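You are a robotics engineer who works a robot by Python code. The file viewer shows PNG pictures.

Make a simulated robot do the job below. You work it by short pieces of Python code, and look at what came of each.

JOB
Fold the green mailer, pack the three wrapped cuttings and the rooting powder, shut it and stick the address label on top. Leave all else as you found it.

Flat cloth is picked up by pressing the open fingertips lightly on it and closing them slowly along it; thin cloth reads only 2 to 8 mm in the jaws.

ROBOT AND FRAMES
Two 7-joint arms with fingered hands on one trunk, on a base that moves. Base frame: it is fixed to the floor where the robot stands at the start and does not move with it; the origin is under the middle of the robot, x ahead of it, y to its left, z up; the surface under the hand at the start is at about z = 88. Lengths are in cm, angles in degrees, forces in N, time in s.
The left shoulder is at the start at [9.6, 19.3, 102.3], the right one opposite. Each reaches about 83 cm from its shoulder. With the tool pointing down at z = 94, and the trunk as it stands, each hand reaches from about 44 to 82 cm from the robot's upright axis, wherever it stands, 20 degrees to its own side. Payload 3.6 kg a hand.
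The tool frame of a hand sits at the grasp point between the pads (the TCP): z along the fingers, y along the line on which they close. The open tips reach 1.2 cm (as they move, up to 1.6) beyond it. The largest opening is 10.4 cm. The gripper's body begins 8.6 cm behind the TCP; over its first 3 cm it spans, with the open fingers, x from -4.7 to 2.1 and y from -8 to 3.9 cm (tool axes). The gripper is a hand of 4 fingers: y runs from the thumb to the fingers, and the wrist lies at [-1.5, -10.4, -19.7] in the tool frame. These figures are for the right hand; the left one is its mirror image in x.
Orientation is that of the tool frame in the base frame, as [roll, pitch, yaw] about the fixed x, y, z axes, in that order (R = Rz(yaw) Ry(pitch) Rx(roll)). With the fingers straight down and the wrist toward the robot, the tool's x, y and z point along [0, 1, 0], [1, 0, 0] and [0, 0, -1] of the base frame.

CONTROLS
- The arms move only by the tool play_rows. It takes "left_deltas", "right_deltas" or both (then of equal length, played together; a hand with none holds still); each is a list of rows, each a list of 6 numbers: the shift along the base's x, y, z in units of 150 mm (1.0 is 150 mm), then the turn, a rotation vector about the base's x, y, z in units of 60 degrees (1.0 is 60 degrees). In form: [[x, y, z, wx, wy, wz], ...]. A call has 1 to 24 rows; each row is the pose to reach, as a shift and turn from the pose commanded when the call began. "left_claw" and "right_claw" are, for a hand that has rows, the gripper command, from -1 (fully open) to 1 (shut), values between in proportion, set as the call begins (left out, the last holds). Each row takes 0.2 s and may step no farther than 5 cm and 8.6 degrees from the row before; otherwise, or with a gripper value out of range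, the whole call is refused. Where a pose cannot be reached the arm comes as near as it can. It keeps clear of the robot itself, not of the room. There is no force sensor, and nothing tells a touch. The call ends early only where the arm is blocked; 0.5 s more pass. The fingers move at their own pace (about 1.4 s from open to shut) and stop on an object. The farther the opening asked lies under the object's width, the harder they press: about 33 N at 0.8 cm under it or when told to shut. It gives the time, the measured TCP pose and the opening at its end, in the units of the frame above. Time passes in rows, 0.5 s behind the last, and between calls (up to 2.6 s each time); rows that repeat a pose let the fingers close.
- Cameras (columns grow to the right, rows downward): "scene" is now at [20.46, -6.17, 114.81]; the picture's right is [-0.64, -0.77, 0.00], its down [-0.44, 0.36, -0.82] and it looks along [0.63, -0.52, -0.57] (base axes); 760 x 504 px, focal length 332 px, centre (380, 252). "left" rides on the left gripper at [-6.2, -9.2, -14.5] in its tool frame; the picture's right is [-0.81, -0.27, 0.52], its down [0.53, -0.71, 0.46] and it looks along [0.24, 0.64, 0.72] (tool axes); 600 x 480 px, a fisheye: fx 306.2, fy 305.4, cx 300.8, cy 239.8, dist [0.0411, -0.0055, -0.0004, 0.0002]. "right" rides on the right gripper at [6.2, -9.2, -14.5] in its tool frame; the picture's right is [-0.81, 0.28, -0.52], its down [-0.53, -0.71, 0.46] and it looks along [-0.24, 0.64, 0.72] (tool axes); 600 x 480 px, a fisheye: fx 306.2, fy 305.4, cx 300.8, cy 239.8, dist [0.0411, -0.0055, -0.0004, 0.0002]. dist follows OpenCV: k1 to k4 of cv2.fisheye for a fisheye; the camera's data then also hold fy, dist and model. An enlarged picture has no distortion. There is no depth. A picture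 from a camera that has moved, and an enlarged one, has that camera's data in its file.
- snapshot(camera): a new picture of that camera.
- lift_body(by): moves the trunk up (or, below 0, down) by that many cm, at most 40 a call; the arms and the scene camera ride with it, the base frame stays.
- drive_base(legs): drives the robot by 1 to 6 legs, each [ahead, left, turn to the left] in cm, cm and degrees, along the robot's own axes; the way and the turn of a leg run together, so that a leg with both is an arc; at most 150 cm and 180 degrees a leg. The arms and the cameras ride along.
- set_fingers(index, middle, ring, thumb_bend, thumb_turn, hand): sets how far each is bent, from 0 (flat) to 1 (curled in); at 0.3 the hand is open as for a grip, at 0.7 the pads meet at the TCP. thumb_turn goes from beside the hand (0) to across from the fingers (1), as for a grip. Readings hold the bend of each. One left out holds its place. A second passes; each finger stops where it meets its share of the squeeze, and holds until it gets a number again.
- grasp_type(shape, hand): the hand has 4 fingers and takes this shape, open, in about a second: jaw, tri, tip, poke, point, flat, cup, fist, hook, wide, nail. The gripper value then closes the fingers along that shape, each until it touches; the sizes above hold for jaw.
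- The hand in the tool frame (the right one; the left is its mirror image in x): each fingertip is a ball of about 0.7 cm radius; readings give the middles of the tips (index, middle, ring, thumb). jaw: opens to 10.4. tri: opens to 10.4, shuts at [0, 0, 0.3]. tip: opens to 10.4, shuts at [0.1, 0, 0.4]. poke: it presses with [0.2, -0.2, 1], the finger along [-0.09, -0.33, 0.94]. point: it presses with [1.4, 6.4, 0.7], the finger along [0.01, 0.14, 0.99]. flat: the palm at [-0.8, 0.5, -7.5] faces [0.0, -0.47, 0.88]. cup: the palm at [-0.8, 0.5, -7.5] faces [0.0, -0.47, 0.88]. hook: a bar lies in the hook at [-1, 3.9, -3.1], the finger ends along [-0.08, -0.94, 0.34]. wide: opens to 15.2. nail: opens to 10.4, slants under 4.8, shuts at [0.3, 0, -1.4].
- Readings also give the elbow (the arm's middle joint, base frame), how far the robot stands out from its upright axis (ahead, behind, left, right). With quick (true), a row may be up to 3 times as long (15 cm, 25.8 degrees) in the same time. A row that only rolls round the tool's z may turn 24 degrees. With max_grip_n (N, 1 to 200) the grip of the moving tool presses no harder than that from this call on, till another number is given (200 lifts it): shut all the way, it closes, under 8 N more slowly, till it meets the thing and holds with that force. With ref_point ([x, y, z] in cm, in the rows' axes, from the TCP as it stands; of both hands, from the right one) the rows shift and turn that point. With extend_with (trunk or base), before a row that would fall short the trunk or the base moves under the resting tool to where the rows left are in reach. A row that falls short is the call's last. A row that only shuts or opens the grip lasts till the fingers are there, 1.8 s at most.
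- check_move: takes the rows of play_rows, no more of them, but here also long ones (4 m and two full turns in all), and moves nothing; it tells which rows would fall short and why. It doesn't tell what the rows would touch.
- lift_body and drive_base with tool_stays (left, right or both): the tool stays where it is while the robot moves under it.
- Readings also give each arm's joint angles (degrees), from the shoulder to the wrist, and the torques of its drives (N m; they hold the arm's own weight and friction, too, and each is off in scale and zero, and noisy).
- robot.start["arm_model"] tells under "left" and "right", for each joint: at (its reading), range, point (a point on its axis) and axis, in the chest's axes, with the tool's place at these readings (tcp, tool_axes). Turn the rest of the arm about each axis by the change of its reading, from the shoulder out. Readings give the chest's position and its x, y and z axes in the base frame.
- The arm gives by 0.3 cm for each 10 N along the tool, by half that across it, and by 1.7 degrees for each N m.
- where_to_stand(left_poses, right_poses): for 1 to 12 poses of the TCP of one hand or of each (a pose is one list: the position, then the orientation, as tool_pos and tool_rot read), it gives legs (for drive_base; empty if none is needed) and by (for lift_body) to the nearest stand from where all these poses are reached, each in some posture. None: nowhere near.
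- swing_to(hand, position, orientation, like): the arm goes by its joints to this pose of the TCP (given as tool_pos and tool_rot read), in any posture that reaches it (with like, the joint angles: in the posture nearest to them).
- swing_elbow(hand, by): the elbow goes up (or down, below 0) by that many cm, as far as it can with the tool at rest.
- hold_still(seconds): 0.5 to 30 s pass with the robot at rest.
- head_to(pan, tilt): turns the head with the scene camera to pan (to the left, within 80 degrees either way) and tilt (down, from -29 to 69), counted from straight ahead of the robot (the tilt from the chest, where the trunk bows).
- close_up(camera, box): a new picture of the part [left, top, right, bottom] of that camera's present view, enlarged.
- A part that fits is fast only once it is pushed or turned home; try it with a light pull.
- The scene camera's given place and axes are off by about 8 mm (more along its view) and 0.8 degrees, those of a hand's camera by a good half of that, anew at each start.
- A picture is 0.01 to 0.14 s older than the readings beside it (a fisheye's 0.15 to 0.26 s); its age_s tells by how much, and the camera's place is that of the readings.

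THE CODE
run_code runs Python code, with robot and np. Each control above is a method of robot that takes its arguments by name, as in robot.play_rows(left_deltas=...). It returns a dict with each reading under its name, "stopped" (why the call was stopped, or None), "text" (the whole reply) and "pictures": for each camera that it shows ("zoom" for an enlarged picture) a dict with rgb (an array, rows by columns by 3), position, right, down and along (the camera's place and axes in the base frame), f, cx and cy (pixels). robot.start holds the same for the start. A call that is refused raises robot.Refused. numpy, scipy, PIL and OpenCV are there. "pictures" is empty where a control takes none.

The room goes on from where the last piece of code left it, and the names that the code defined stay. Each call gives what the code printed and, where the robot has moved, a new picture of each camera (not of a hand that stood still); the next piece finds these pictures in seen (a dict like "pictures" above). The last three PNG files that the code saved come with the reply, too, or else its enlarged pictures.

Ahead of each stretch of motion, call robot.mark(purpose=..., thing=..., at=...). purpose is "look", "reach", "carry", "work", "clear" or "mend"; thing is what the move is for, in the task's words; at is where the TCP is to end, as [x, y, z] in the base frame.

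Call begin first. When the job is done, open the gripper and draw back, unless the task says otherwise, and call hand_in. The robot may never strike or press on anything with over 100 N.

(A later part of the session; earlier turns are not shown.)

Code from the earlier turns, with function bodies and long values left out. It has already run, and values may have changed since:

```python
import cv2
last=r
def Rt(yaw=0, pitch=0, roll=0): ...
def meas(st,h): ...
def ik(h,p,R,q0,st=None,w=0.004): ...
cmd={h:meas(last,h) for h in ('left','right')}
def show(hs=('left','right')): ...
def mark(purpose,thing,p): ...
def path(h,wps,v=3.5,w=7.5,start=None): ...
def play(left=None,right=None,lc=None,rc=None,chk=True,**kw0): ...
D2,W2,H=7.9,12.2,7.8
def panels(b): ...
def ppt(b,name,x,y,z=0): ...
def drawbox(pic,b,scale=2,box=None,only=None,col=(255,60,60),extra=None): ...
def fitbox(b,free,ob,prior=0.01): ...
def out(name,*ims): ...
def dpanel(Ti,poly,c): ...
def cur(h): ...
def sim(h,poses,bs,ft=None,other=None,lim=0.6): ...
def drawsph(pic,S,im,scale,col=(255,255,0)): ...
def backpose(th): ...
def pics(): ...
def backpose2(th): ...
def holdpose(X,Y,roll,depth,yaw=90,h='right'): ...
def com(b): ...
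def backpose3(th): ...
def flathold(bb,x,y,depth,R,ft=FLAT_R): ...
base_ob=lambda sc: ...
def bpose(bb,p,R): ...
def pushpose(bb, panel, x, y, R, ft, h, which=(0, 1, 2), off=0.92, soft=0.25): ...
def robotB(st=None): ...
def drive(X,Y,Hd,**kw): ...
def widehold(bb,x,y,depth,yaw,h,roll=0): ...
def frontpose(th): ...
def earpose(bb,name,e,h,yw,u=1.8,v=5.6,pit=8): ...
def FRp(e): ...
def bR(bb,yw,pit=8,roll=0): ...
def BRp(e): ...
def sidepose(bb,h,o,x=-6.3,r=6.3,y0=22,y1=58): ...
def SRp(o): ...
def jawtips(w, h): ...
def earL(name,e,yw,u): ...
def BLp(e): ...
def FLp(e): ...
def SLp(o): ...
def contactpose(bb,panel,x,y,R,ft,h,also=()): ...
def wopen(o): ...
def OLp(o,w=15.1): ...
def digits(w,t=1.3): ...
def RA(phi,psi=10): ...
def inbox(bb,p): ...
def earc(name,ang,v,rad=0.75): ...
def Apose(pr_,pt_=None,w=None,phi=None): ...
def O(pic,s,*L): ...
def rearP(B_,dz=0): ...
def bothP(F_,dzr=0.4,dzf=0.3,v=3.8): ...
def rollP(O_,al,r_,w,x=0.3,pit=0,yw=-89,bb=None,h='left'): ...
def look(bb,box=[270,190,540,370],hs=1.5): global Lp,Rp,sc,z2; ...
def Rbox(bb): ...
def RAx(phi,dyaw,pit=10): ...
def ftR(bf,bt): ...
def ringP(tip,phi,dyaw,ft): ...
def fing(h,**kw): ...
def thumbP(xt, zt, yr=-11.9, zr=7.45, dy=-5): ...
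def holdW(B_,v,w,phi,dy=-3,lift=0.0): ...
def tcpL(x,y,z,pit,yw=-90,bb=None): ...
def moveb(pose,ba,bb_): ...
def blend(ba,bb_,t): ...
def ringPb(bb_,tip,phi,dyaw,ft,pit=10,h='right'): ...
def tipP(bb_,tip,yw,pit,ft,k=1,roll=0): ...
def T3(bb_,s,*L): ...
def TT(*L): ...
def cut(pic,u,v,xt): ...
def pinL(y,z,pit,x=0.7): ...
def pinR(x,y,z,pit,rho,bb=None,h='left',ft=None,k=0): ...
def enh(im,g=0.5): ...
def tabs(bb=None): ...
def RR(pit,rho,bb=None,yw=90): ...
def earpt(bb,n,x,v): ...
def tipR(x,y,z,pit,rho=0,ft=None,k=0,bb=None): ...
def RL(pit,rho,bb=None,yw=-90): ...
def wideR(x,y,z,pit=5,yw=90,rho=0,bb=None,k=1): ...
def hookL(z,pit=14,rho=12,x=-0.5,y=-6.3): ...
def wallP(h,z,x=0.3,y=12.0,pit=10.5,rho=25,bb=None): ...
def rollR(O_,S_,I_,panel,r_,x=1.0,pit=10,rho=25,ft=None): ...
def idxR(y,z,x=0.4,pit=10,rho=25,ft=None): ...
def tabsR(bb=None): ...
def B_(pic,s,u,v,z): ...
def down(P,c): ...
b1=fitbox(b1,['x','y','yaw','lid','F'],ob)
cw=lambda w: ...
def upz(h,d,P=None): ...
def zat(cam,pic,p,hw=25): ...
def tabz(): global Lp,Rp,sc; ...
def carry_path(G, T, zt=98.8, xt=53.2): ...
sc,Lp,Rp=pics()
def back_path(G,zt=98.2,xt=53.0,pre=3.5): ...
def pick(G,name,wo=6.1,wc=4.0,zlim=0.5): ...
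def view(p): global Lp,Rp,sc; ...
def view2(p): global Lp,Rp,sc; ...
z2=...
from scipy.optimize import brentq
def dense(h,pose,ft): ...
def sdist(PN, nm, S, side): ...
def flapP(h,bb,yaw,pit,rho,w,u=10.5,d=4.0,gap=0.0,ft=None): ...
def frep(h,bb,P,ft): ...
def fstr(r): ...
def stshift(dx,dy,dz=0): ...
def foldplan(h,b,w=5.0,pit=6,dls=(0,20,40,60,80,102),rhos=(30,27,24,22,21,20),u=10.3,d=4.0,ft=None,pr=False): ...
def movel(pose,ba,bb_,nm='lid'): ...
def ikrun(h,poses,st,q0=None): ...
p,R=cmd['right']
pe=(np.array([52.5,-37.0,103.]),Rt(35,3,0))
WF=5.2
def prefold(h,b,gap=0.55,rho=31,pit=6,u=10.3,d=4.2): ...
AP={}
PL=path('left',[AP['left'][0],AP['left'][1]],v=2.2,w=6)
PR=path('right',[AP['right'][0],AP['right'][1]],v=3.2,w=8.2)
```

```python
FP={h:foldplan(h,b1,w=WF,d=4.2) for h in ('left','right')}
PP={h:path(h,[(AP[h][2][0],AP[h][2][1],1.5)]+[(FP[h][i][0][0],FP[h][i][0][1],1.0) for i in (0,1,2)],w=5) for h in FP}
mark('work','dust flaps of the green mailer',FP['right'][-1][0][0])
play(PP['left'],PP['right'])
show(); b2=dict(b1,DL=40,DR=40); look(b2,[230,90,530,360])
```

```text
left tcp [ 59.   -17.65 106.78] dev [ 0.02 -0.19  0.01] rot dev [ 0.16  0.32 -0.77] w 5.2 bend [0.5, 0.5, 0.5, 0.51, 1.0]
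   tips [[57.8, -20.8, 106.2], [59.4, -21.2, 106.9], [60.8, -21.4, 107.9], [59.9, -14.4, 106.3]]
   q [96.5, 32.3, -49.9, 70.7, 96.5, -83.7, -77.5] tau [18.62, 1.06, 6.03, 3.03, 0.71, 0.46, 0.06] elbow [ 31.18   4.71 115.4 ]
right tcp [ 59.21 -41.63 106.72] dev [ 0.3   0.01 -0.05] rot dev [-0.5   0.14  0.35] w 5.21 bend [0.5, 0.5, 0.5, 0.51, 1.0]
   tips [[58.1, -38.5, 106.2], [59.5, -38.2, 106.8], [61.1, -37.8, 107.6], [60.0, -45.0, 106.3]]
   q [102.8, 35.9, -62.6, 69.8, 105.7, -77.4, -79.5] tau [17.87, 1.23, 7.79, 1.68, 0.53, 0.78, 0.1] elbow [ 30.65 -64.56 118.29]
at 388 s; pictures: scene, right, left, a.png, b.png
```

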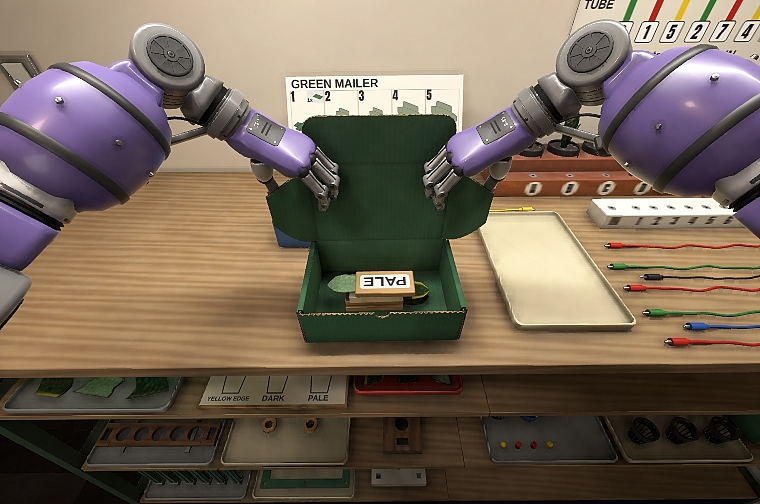

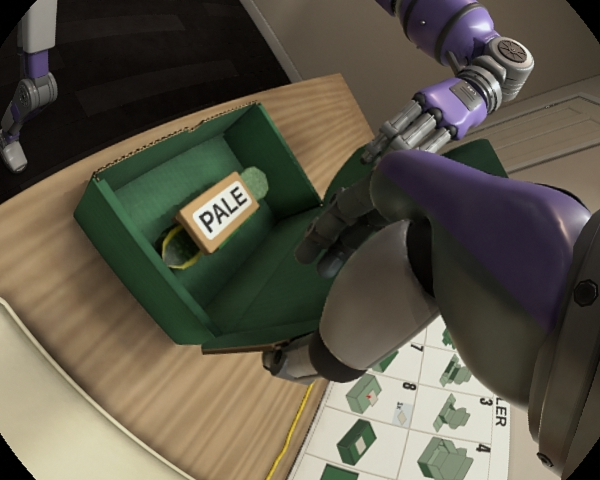

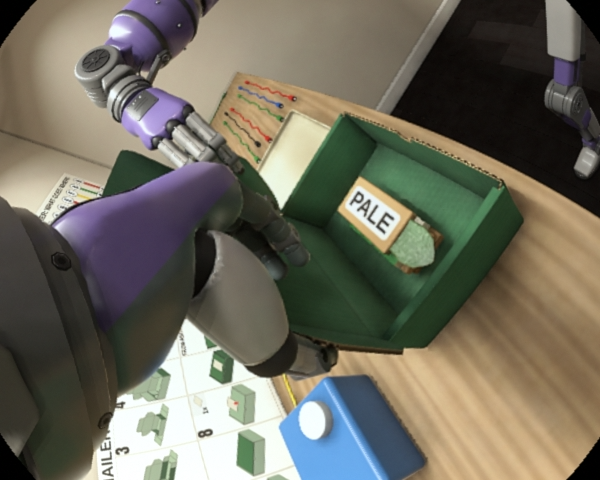

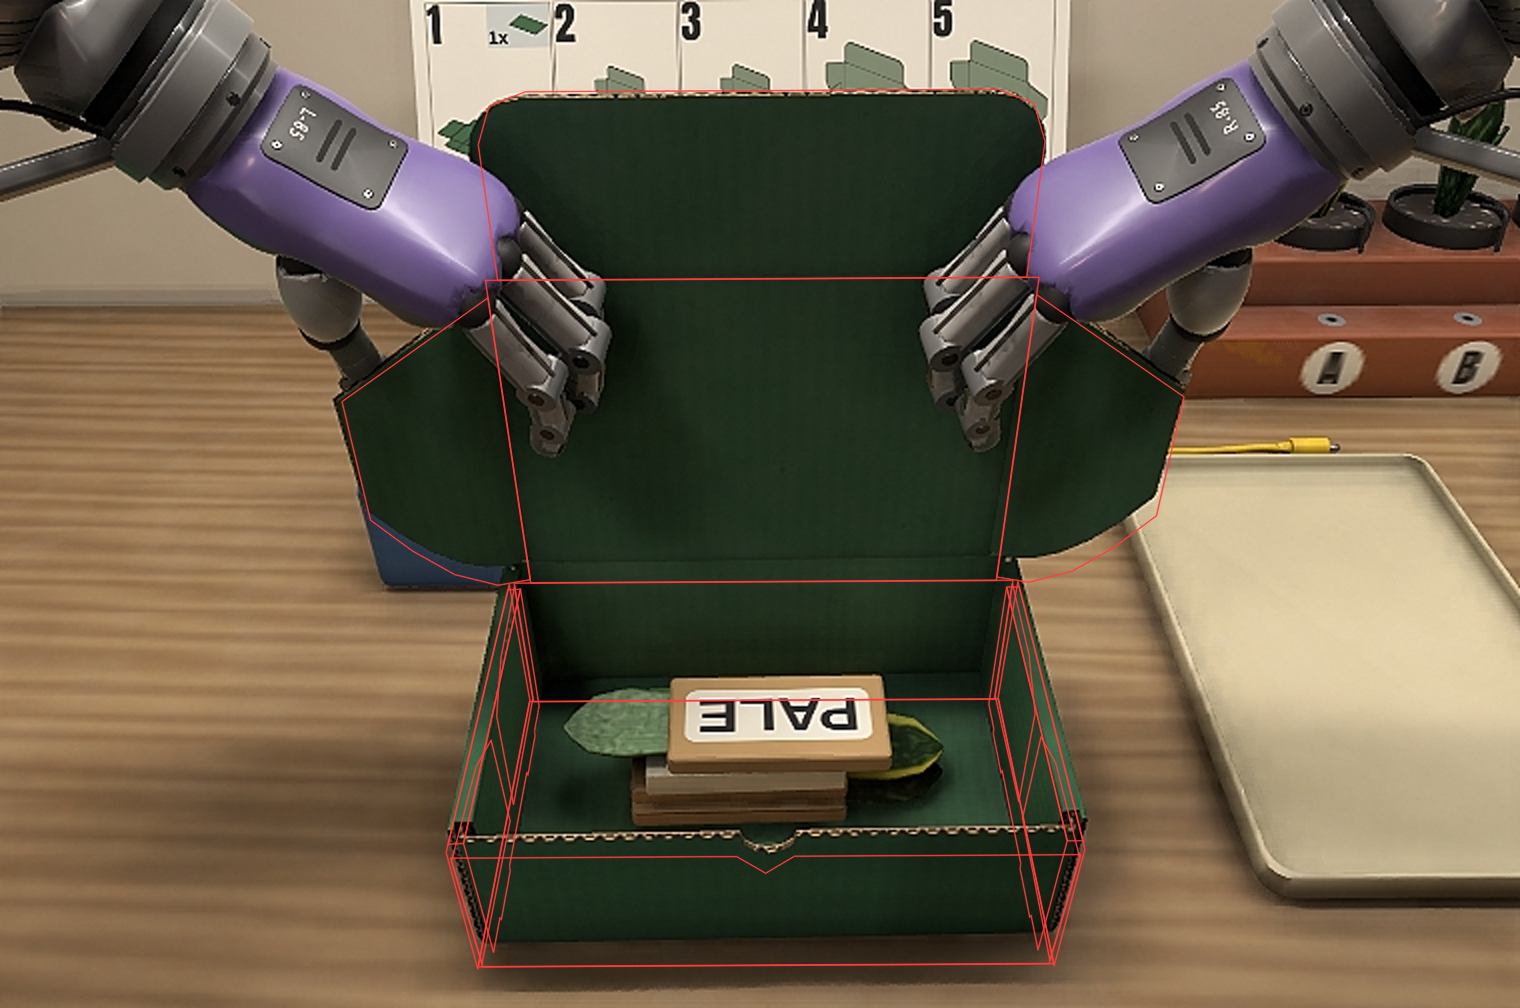

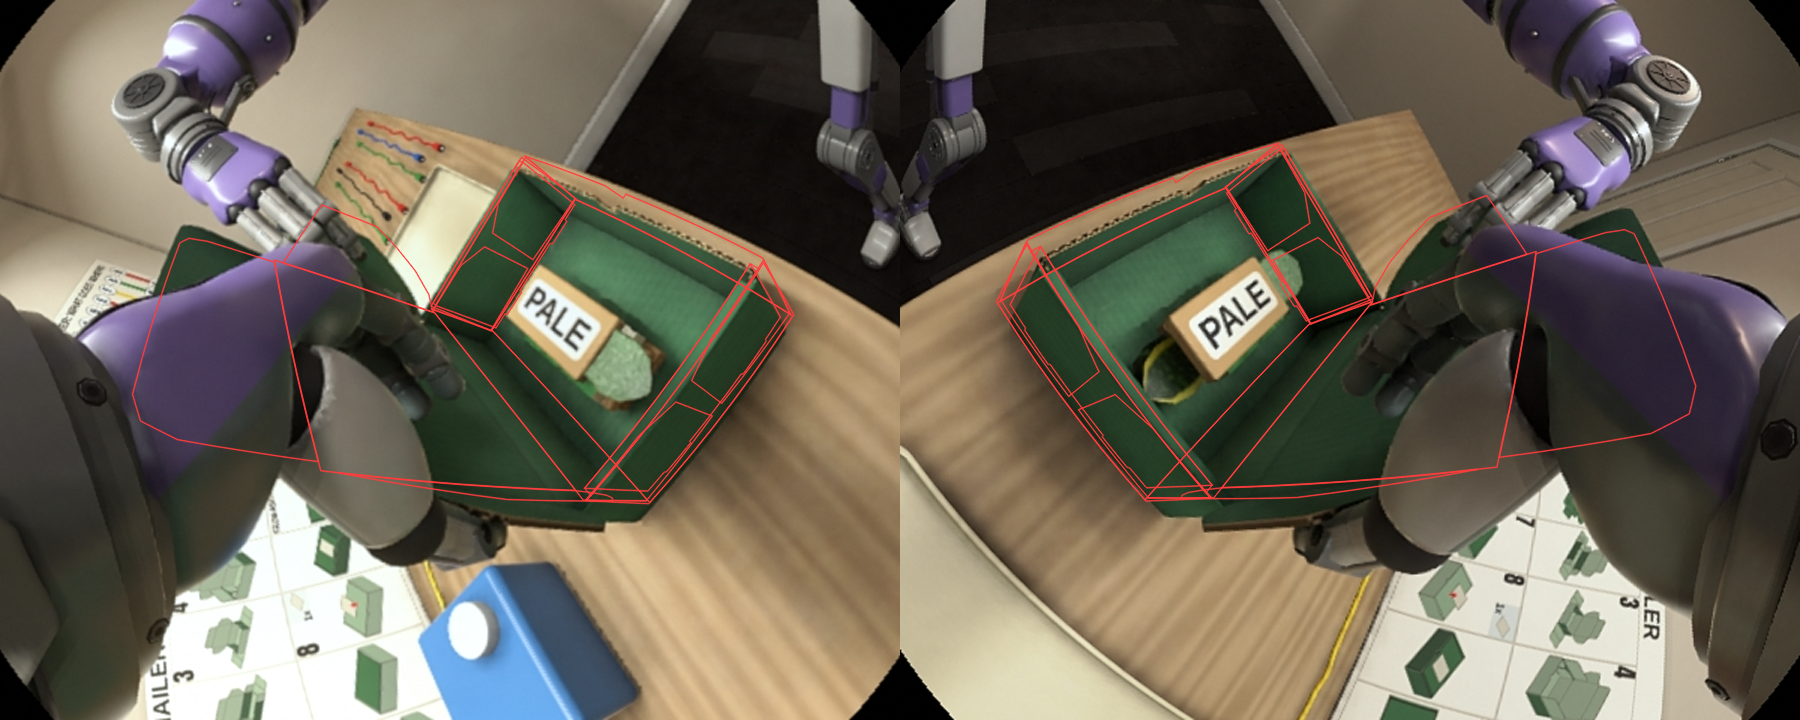

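```python
ob=O(z2,2,('F',-H,12,453,838),('F',-H,-12,1080,832),('F',-H+1.1,0,768,850),('base',-7.9,12,480,941),('base',-7.9,-12,1053,932),('lid',0,11.2,527,563),('lid',0,-11.2,1000,557),('DL',12.3,6.9,336,400),('DR',12.3,-6.9,1184,396),('tuck',7.3,0,760,95),('DR',6.7,-6.9,1156,497),('DL',6.7,6.9,367,505))
ob+=O(Lp,1,('F',-H,12,501,183),('base',-7.9,12.2,523,222),('base',7.9,12.2,425,347),('DL',12.3,6.9,403,349),('F',-H,-12,345,114))
ob+=O(Rp,1,('F',-H,-12,93,176),('base',-7.9,-12.2,74,213),('base',7.9,-12.2,176,344),('DR',12.3,-6.9,202,349),('F',-H,12,258,102))
b2=fitbox(dict(b1,DL=35,DR=35,x=54.5,lid=7),['x','y','z','yaw','tilt','lid','DL','DR','F'],ob)
for h in ('left','right'): print(h,fstr(frep(h,b2,meas(last,h),last[h+'_fingertips'])))
out('a.png',drawbox(z2,b2,2)); out('b.png',drawbox(Lp,b2,1.5),drawbox(Rp,b2,1.5))
```

```text
{'x': 54.31, 'y': -29.44, 'z': 88.15, 'yaw': 0.59, 'tilt': 0.35, 'lid': 22.91, 'DL': 12.55, 'DR': 14.02, 'F': 85.4} res [ 0.7  2.4  1.   2.2  3.4  0.7  3.8 14.5 12.8 32.7  5.1  6.7  0.5  2.7  1.8 16.   1.7  0.5  4.5  1.5 14.7  2.9]
left th/flap 1.3 th_75[12.7  4.3] | f/lid -3.7 f2_58[14.9  6.6] | f/flap 1.9 f0_100 | f/tuck -4.7 f2_0 | b/tuck -0.6 palm | b/lid 2.3 palm | b/flap 3.0 palm
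right th/flap 1.4 th_75[12.8 -4.8] | f/lid -3.8 f2_50[15.2 -7.1] | f/flap 1.5 f0_100 | f/tuck -4.7 f2_0 | b/tuck -0.3 palm | b/lid 2.3 palm | b/flap 3.0 palm
at 388 s; pictures: a.png, b.png
```

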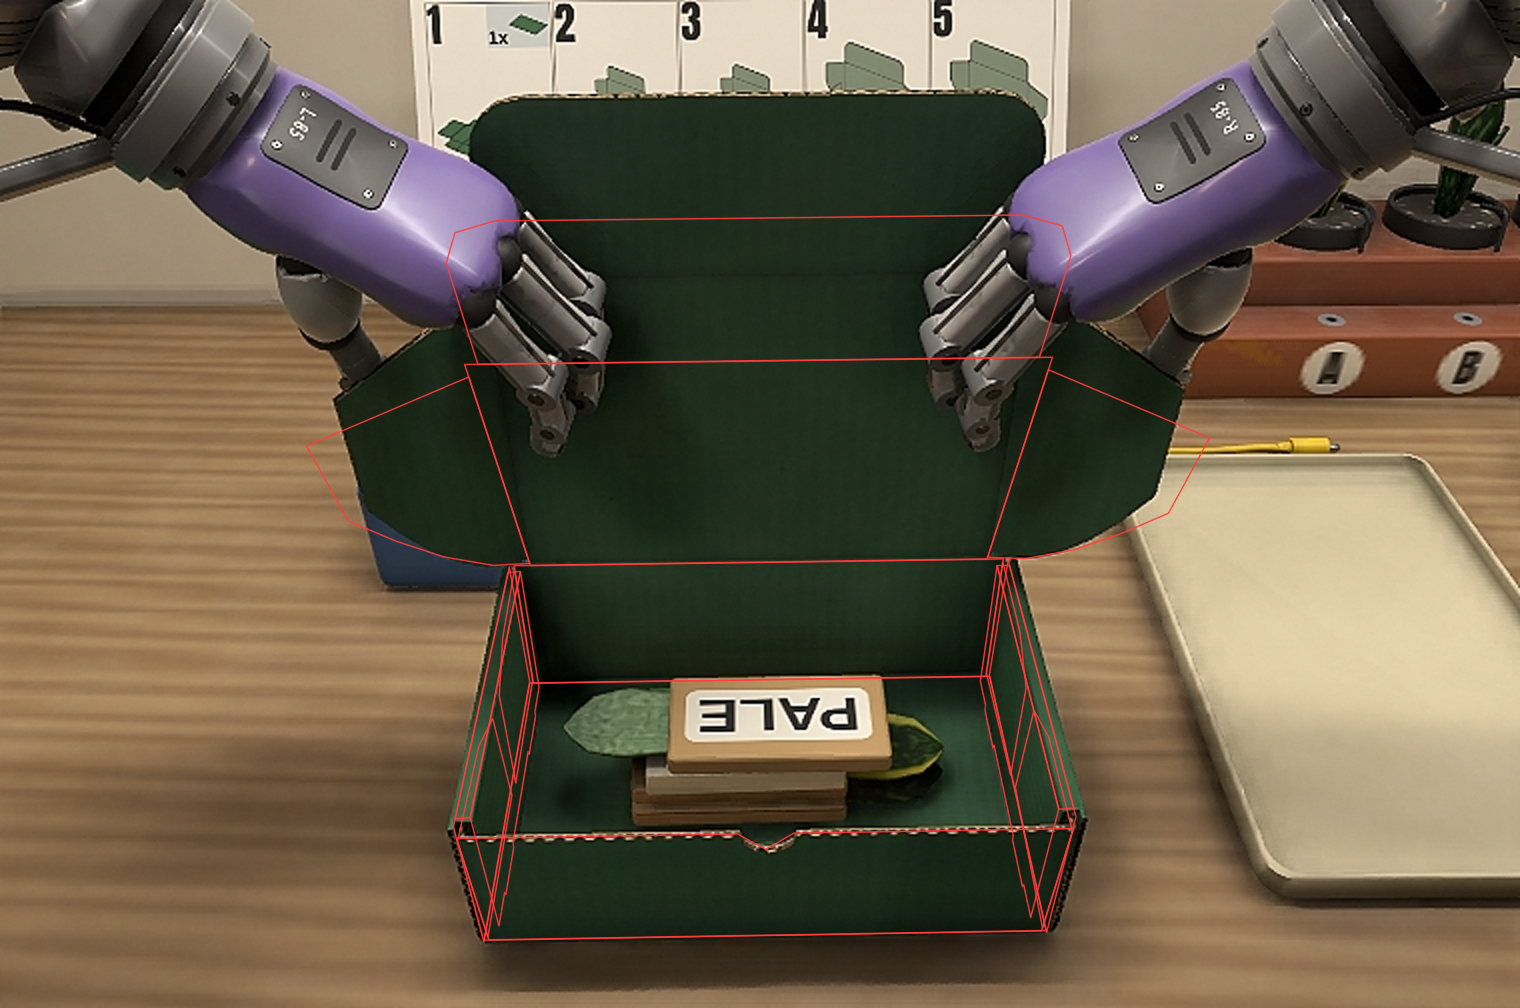

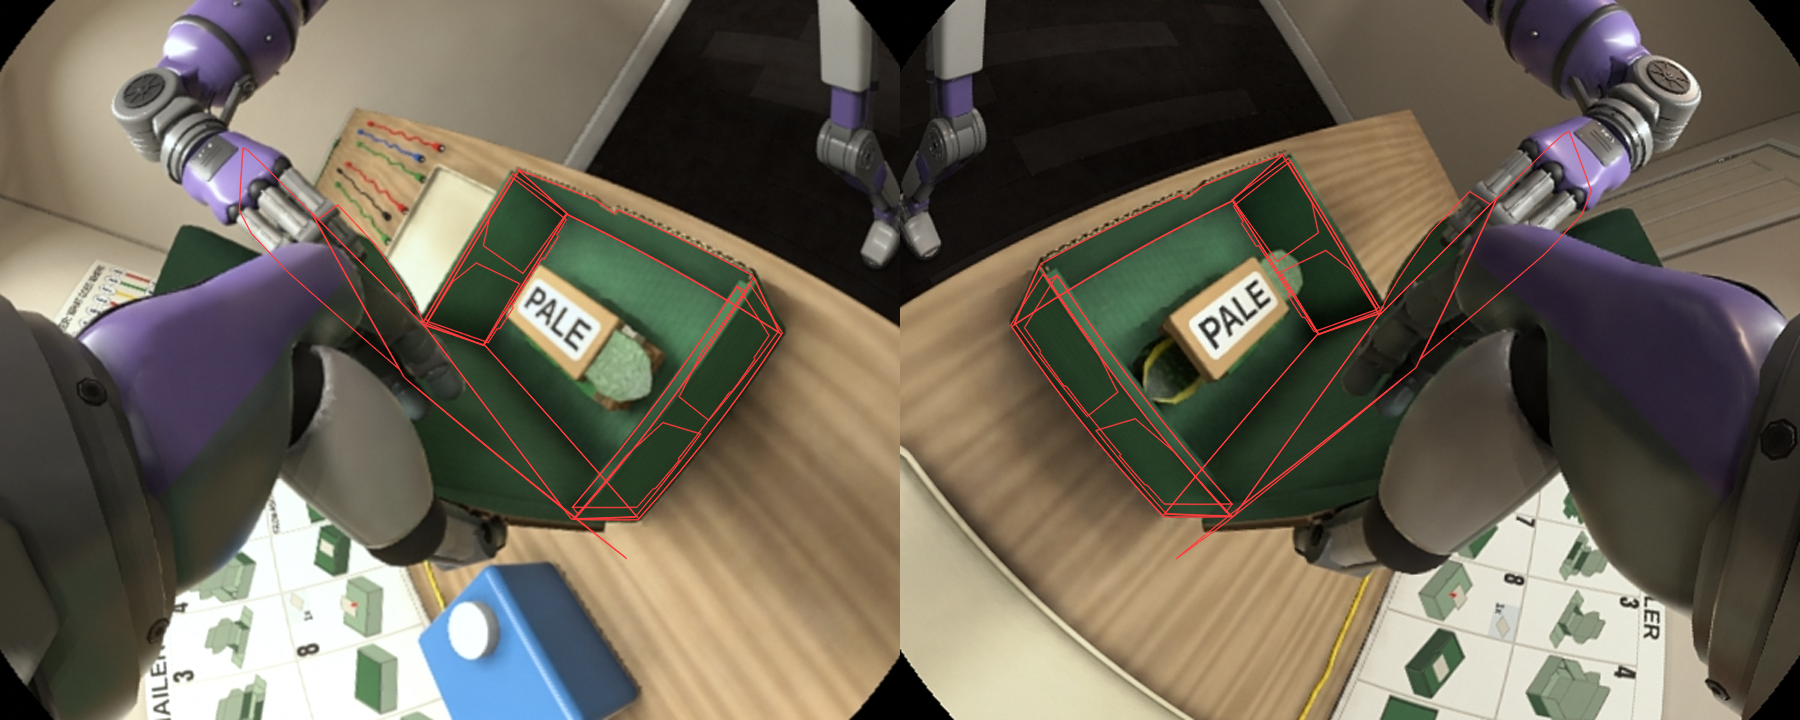

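```python
ob=[o for o in ob if not (o[0] is not z2 and o[1] in('DL','DR'))]+O(Lp,1,('DL',6.7,6.9,403,349))+O(Rp,1,('DR',6.7,-6.9,202,349))
b2=fitbox(dict(b1,DL=35,DR=35,x=54.5,lid=7),['x','y','z','yaw','tilt','lid','DL','DR','F'],ob)
for h in ('left','right'): print(h,fstr(frep(h,b2,meas(last,h),last[h+'_fingertips'])))
out('a.png',drawbox(z2,b2,2)); out('b.png',drawbox(Lp,b2,1.5),drawbox(Rp,b2,1.5))
```

```text
{'x': 54.25, 'y': -29.43, 'z': 88.29, 'yaw': 0.54, 'tilt': 1.37, 'lid': 2.76, 'DL': 36.67, 'DR': 36.91, 'F': 86.88} res [0.6 2.4 1.  2.  3.3 0.3 3.4 0.9 2.6 2.5 1.8 1.1 0.7 2.3 2.3 1.7 0.7 3.8 1.3 2.8 0.2 2.3]
left th/flap -0.5 th_66[13.   5.6] | f/lid 0.1 f2_100[11.7  7.9] | f/flap 2.6 f2_100 | f/tuck 1.2 f2_58 | b/tuck 0.9 palm | b/lid 2.9 palm | b/flap 3.5 palm
right th/flap -0.3 th_66[13.  -6.1] | f/lid 0.1 f2_100[11.4 -8.4] | f/flap 2.2 f2_100 | f/tuck 1.1 f2_50 | b/tuck 1.0 palm | b/lid 2.8 palm | b/flap 3.5 palm
at 388 s; pictures: a.png, b.png
```

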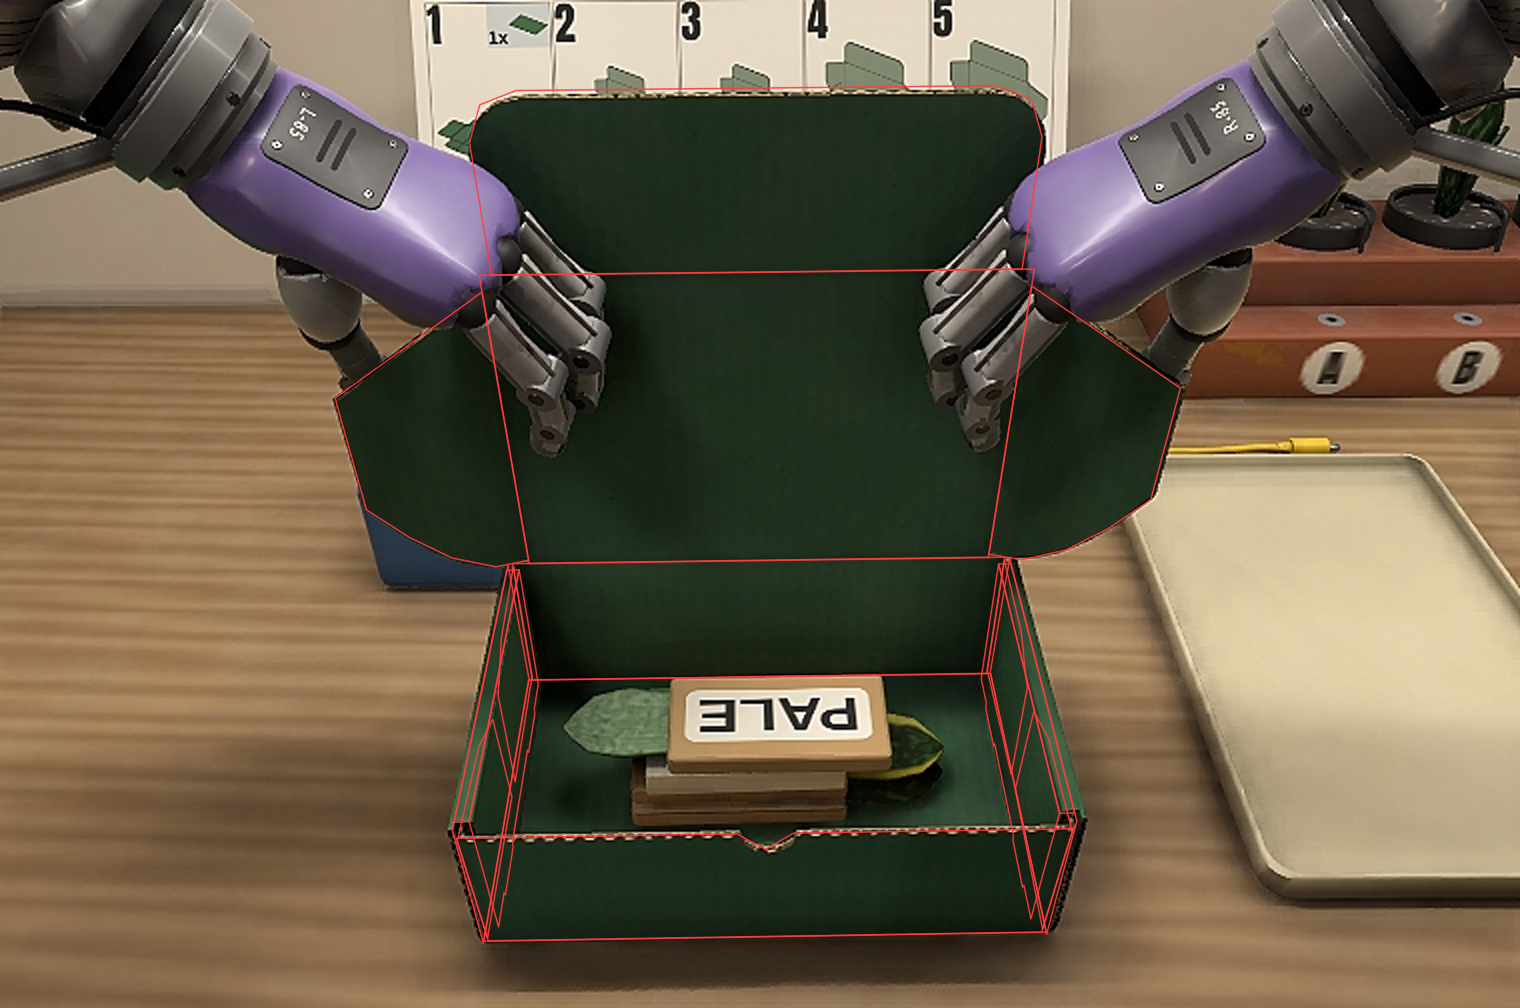

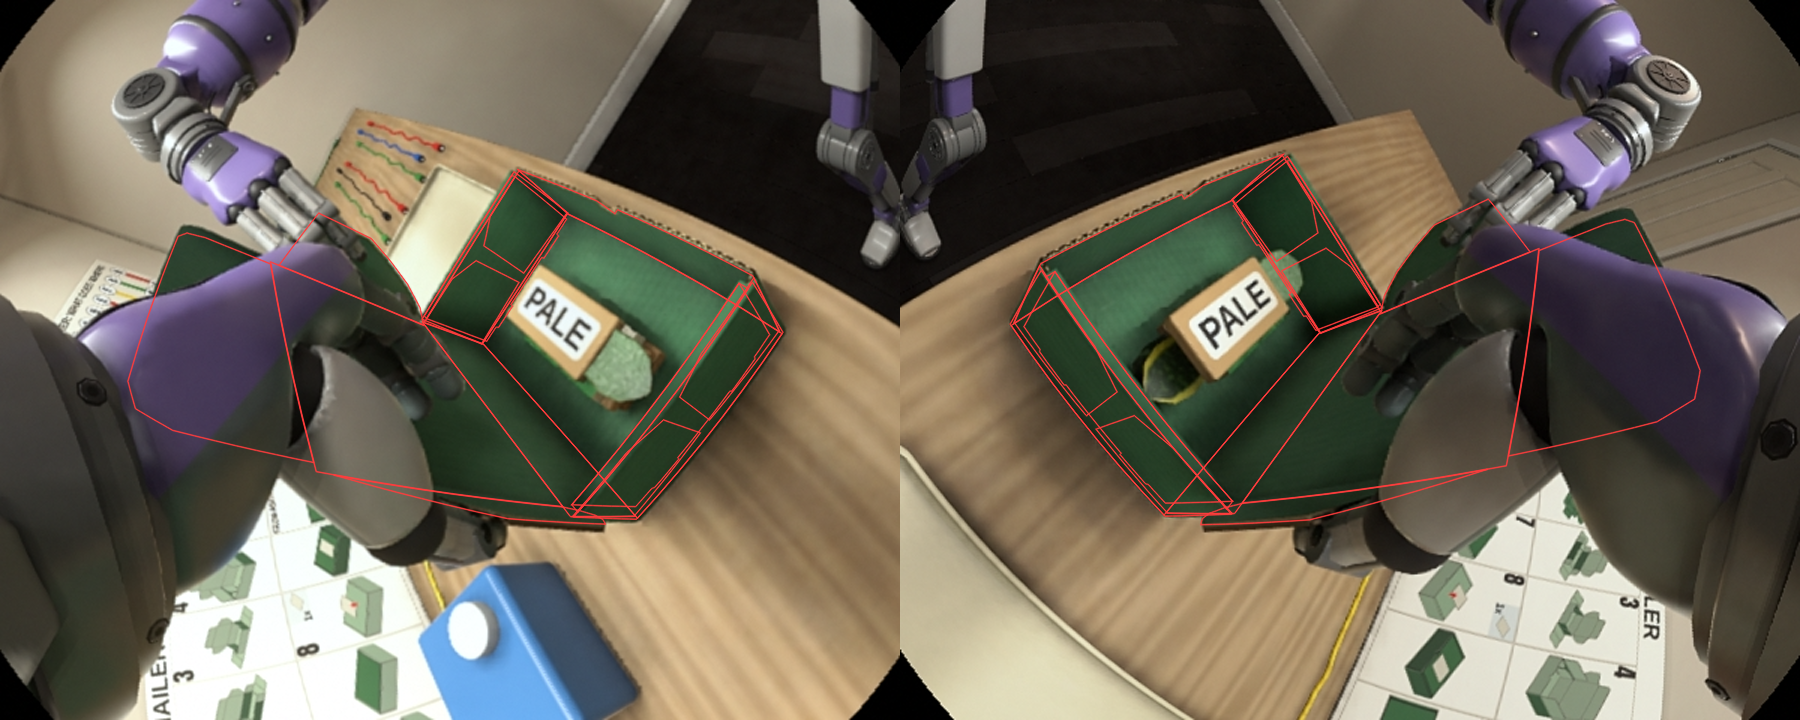

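```python
b2f=dict(b2,tilt=0,z=88.22,lid=3.8,x=54.2,yaw=0.3,y=-29.5)
FP={h:[foldplan(h,b2f,w=WF,d=4.2,dls=(dl,),rhos=(rho,),u=u,pr=(h=='right'))[0] for dl,rho,u in ((58,21,9.9),(80,20,9.6),(102,20,9.5))] for h in ('left','right')}
PP={h:path(h,[(f[0][0],f[0][1],0.7) for f in FP[h]],w=4.5) for h in FP}
play(PP['left'],PP['right'])
show(); b3=dict(b2f,DL=102,DR=102); look(b3,[230,90,530,360])
```

```text
58 yaw 90 [  4.6 -11.   18.2] th/flap -0.0 th_66[12.6 -5.9] | f/lid 0.0 f2_100[11.8 -7.7] | f/flap 2.8 f2_100 | f/tuck 0.8 f2_58 | b/tuck 1.6 palm | b/lid 3.3 palm | b/flap 3.7 palm
80 yaw 81 [ 4.2 -9.7 18.1] th/flap 0.0 th_100[ 9.6 -4.2] | f/lid -0.0 f2_100[11.8 -6.8] | f/flap 3.7 f2_100 | f/tuck 0.5 f2_58 | b/tuck 1.9 palm | b/lid 3.4 palm | b/flap 3.7 palm
102 yaw 78 [ 4.  -8.1 18. ] th/flap 0.0 th_100[ 9.5 -4.2] | f/lid 0.0 f2_100[11.9 -5.5] | f/flap 4.4 f0_0 | f/tuck 0.5 f2_58 | b/tuck 2.1 palm | b/lid 3.5 palm | b/flap 3.9 palm
left tcp [ 58.28 -21.38 106.34] dev [ 0.1  -0.01  0.07] rot dev [ 0.07 -0.22  0.05] w 5.22 bend [0.5, 0.5, 0.5, 0.52, 1.0]
   tips [[58.5, -24.8, 106.3], [60.0, -24.4, 107.0], [61.4, -24.0, 108.0], [57.9, -18.1, 105.4]]
   q [89.0, 37.7, -50.3, 91.5, 82.9, -63.5, -43.5] tau [16.34, 0.3, 6.47, 3.17, 0.71, 0.98, 0.0] elbow [ 28.5    7.13 112.63]
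right tcp [ 58.52 -37.68 106.29] dev [ 0.26 -0.09  0.02] rot dev [-0.21  0.01 -0.13] w 5.15 bend [0.5, 0.5, 0.49, 0.5, 1.0]
   tips [[58.7, -34.3, 106.3], [60.1, -34.6, 106.9], [61.6, -34.9, 107.9], [58.1, -40.9, 105.4]]
   q [98.5, 42.2, -65.1, 90.1, 92.6, -54.9, -45.3] tau [15.77, -0.27, 8.08, 2.36, 0.71, 0.98, 0.11] elbow [ 28.38 -67.59 116.48]
at 390 s; pictures: scene, right, left, a.png, b.png
```

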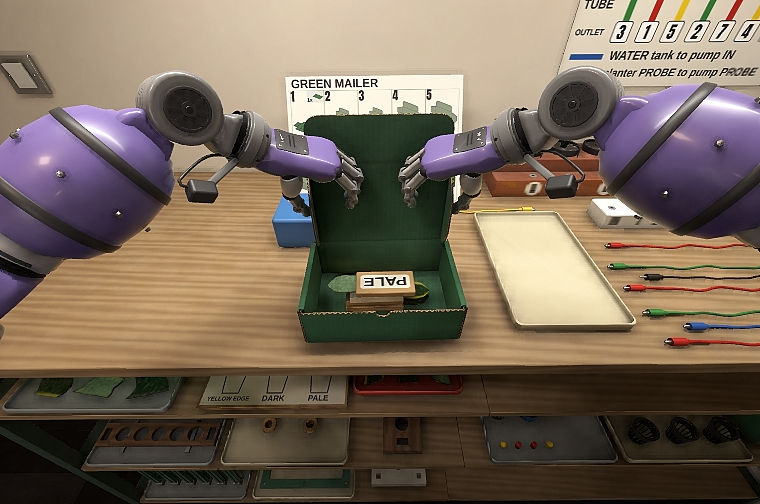

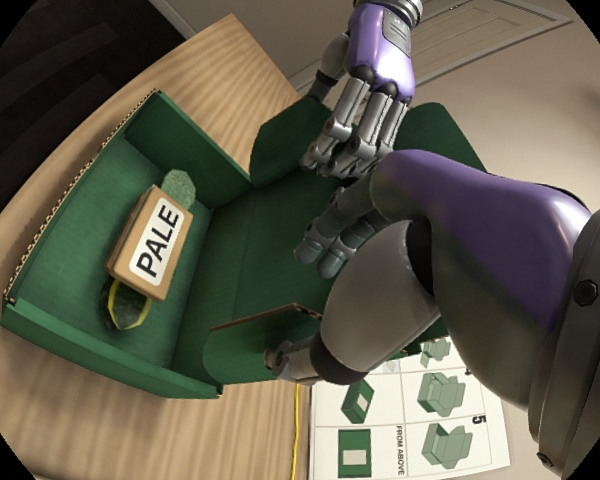

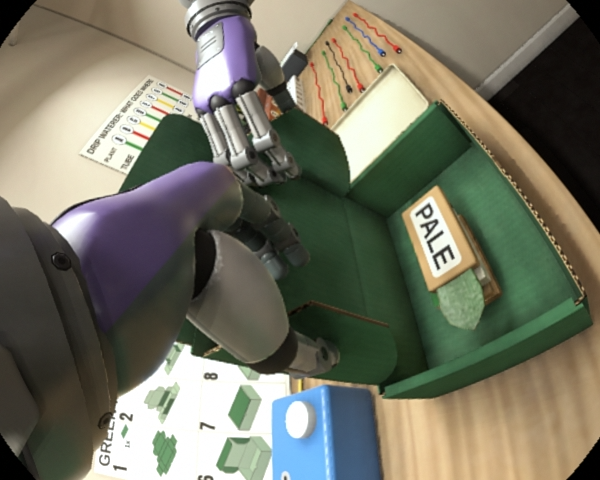

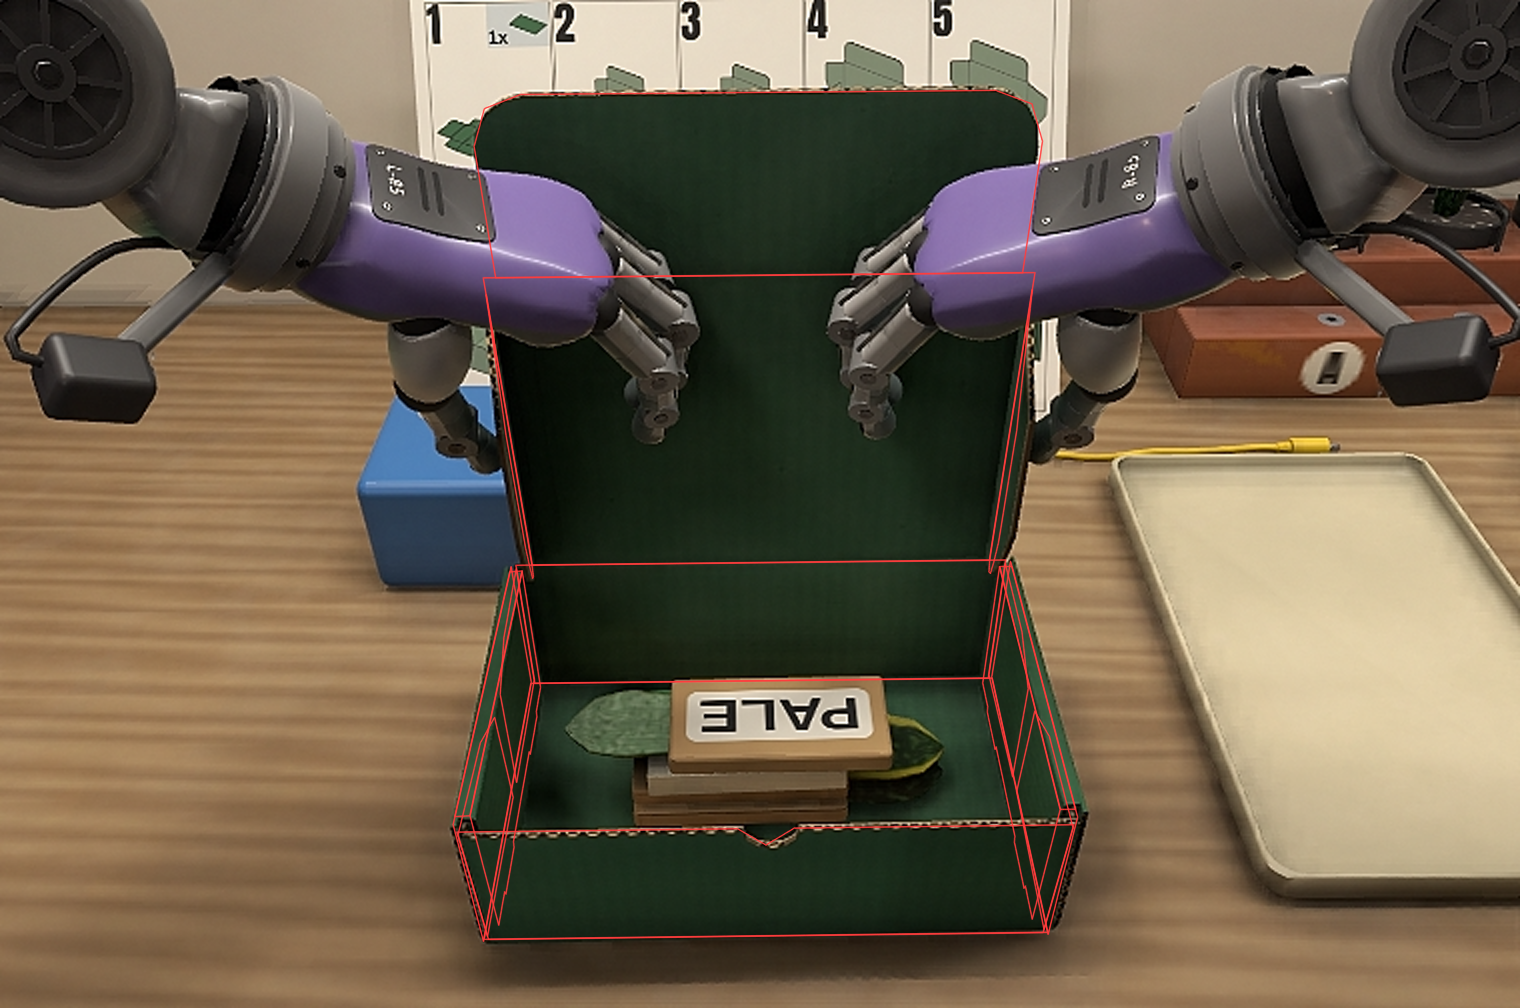

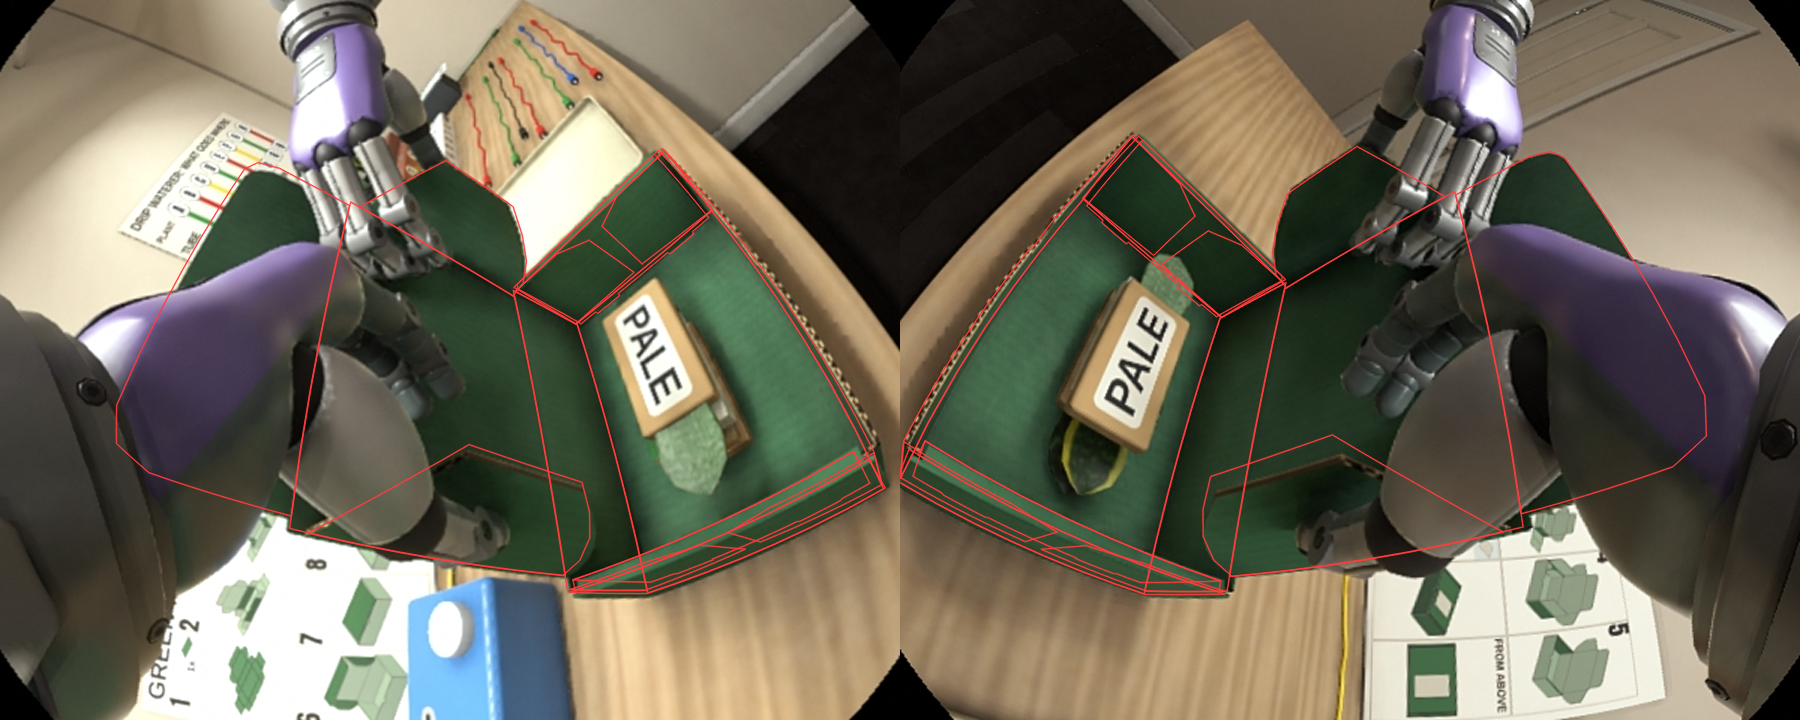

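```python
ob=O(z2,2,('F',-H,12,457,835),('F',-H,-12,1081,821),('F',-H+1.1,0,771,845),('base',-7.9,12,486,940),('base',-7.9,-12,1053,930),('tuck',7.3,0,758,92))
ob+=O(Lp,1,('F',-H,12,583,298),('base',-7.9,12.2,592,323),('DL',12.3,6.9,311,304),('DL',6.7,6.9,388,326),('F',-H,-12,441,101),('DR',12.3,-6.9,297,109),('DR',6.7,-6.9,340,138),('base',7.9,-11.4,387,217),('OL',8,7.85,383,395))
ob+=O(Rp,1,('F',-H,-12,7,296),('DR',12.3,-6.9,295,306),('DR',6.7,-6.9,210,330),('F',-H,12,157,90),('DL',12.3,6.9,305,97),('DL',6.7,6.9,261,126),('base',7.9,11.4,213,210),('OR',8,-7.85,220,395))
b3=fitbox(b3,['x','y','z','yaw','tilt','roll','lid','DL','DR','F'],ob)
for h in ('left','right'): print(h,fstr(frep(h,b3,meas(last,h),last[h+'_fingertips'])))
za=zat('left',Lp,ppt(b3,'lid',0.5,11.2),35); zb=zat('right',Rp,ppt(b3,'lid',0.5,-11.2),35)
out('a.png',cv2.resize(enh(za['rgb']),None,fx=1.5,fy=1.5),cv2.resize(enh(zb['rgb']),None,fx=1.5,fy=1.5))
```

```text
{'x': 54.15, 'y': -29.41, 'z': 88.1, 'yaw': 1.37, 'tilt': -0.73, 'roll': 0.25, 'lid': 2.75, 'DL': 99.28, 'DR': 97.16, 'F': 87.23} res [0.6 2.1 1.2 1.  2.8 1.1 0.4 0.9 1.5 0.9 1.8 3.5 1.3 5.4 1.4 2.2 1.7 1.7 3.2 0.9 2.9 4.6 3.6]
left th/flap -0.2 th_100[9.6 4.2] | f/lid 0.1 f2_100[12.2  5.3] | f/flap 4.7 f0_0 | f/tuck 0.7 f2_66 | b/tuck 2.5 palm | b/lid 3.5 th_100 | b/flap 4.1 palm
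right th/flap -0.1 th_100[ 9.7 -4.5] | f/lid 0.2 f2_100[12.1 -5.6] | f/flap 4.7 f2_0 | f/tuck 0.7 f2_66 | b/tuck 2.6 palm | b/lid 3.8 th_100 | b/flap 4.2 palm
at 390 s; pictures: a.png
```

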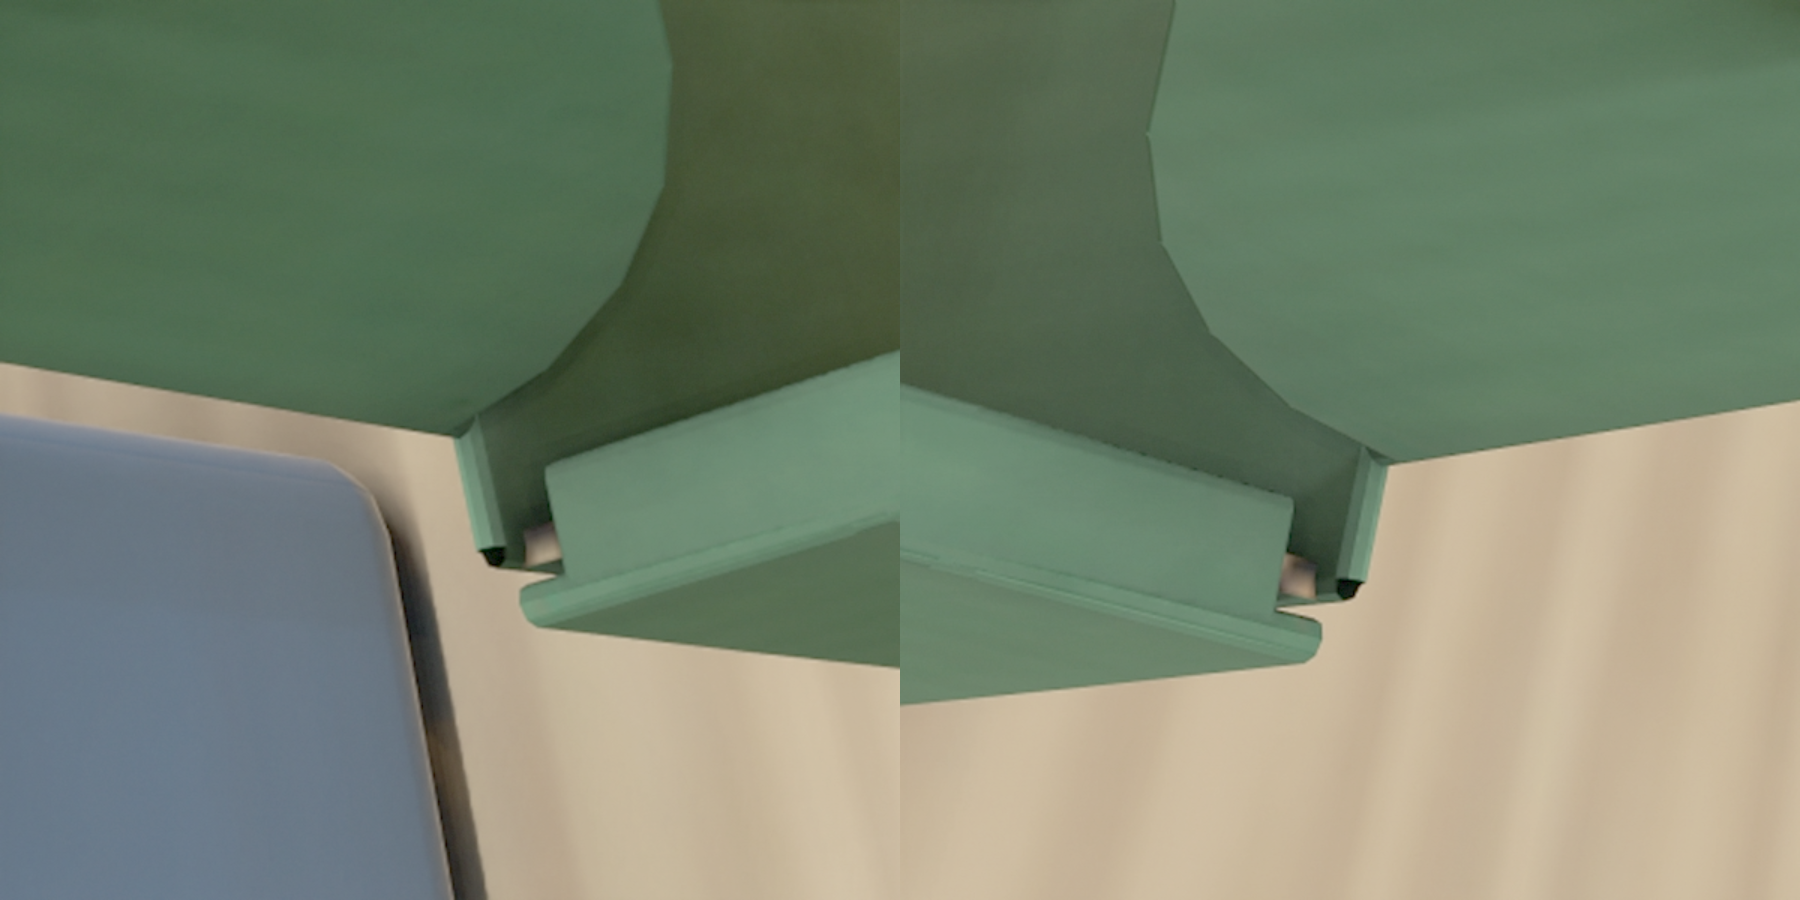

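```python
b3=dict(b3,z=88.22,tilt=0,roll=0,lid=3.2)
P0={h:cmd[h] for h in ('left','right')}
def lidrows(ts): return {h:[movel(P0[h],b3,dict(b3,lid=t)) for t in ts] for h in P0}
PP=lidrows(np.linspace(3.2,28,7)[1:])
mark('work','lid of the green mailer',lidrows([49])['right'][0][0])
play(PP['left'],PP['right'])
show(); b4=dict(b3,lid=28); look(b4,[230,110,530,380])
```

```text
left tcp [ 54.45 -21.74 103.5 ] dev [ 0.21 -0.27 -0.16] rot dev [-0.03  0.13  0.16] w 5.14 bend [0.5, 0.5, 0.5, 0.5, 1.0]
   tips [[54.6, -25.2, 103.5], [55.8, -24.8, 104.8], [56.6, -24.4, 106.3], [54.4, -18.5, 102.6]]
   q [70.9, 48.5, -49.0, 116.7, 55.4, -41.6, -37.5] tau [13.58, 2.86, 6.67, 2.73, -0.01, 0.87, -0.09] elbow [ 21.85  11.68 108.27]
right tcp [ 54.59 -37.86 103.61] dev [ 0.24 -0.19  0.08] rot dev [-0.2   0.12 -0.12] w 5.14 bend [0.5, 0.5, 0.5, 0.5, 1.0]
   tips [[54.7, -34.5, 103.7], [55.8, -34.8, 104.9], [56.7, -35.2, 106.4], [54.5, -41.0, 102.6]]
   q [83.0, 54.8, -64.5, 115.7, 58.3, -31.5, -32.8] tau [13.61, 2.42, 8.21, 1.83, -0.03, 0.87, 0.05] elbow [ 22.07 -72.43 112.73]
at 393 s; pictures: scene, right, left, a.png, b.png
```

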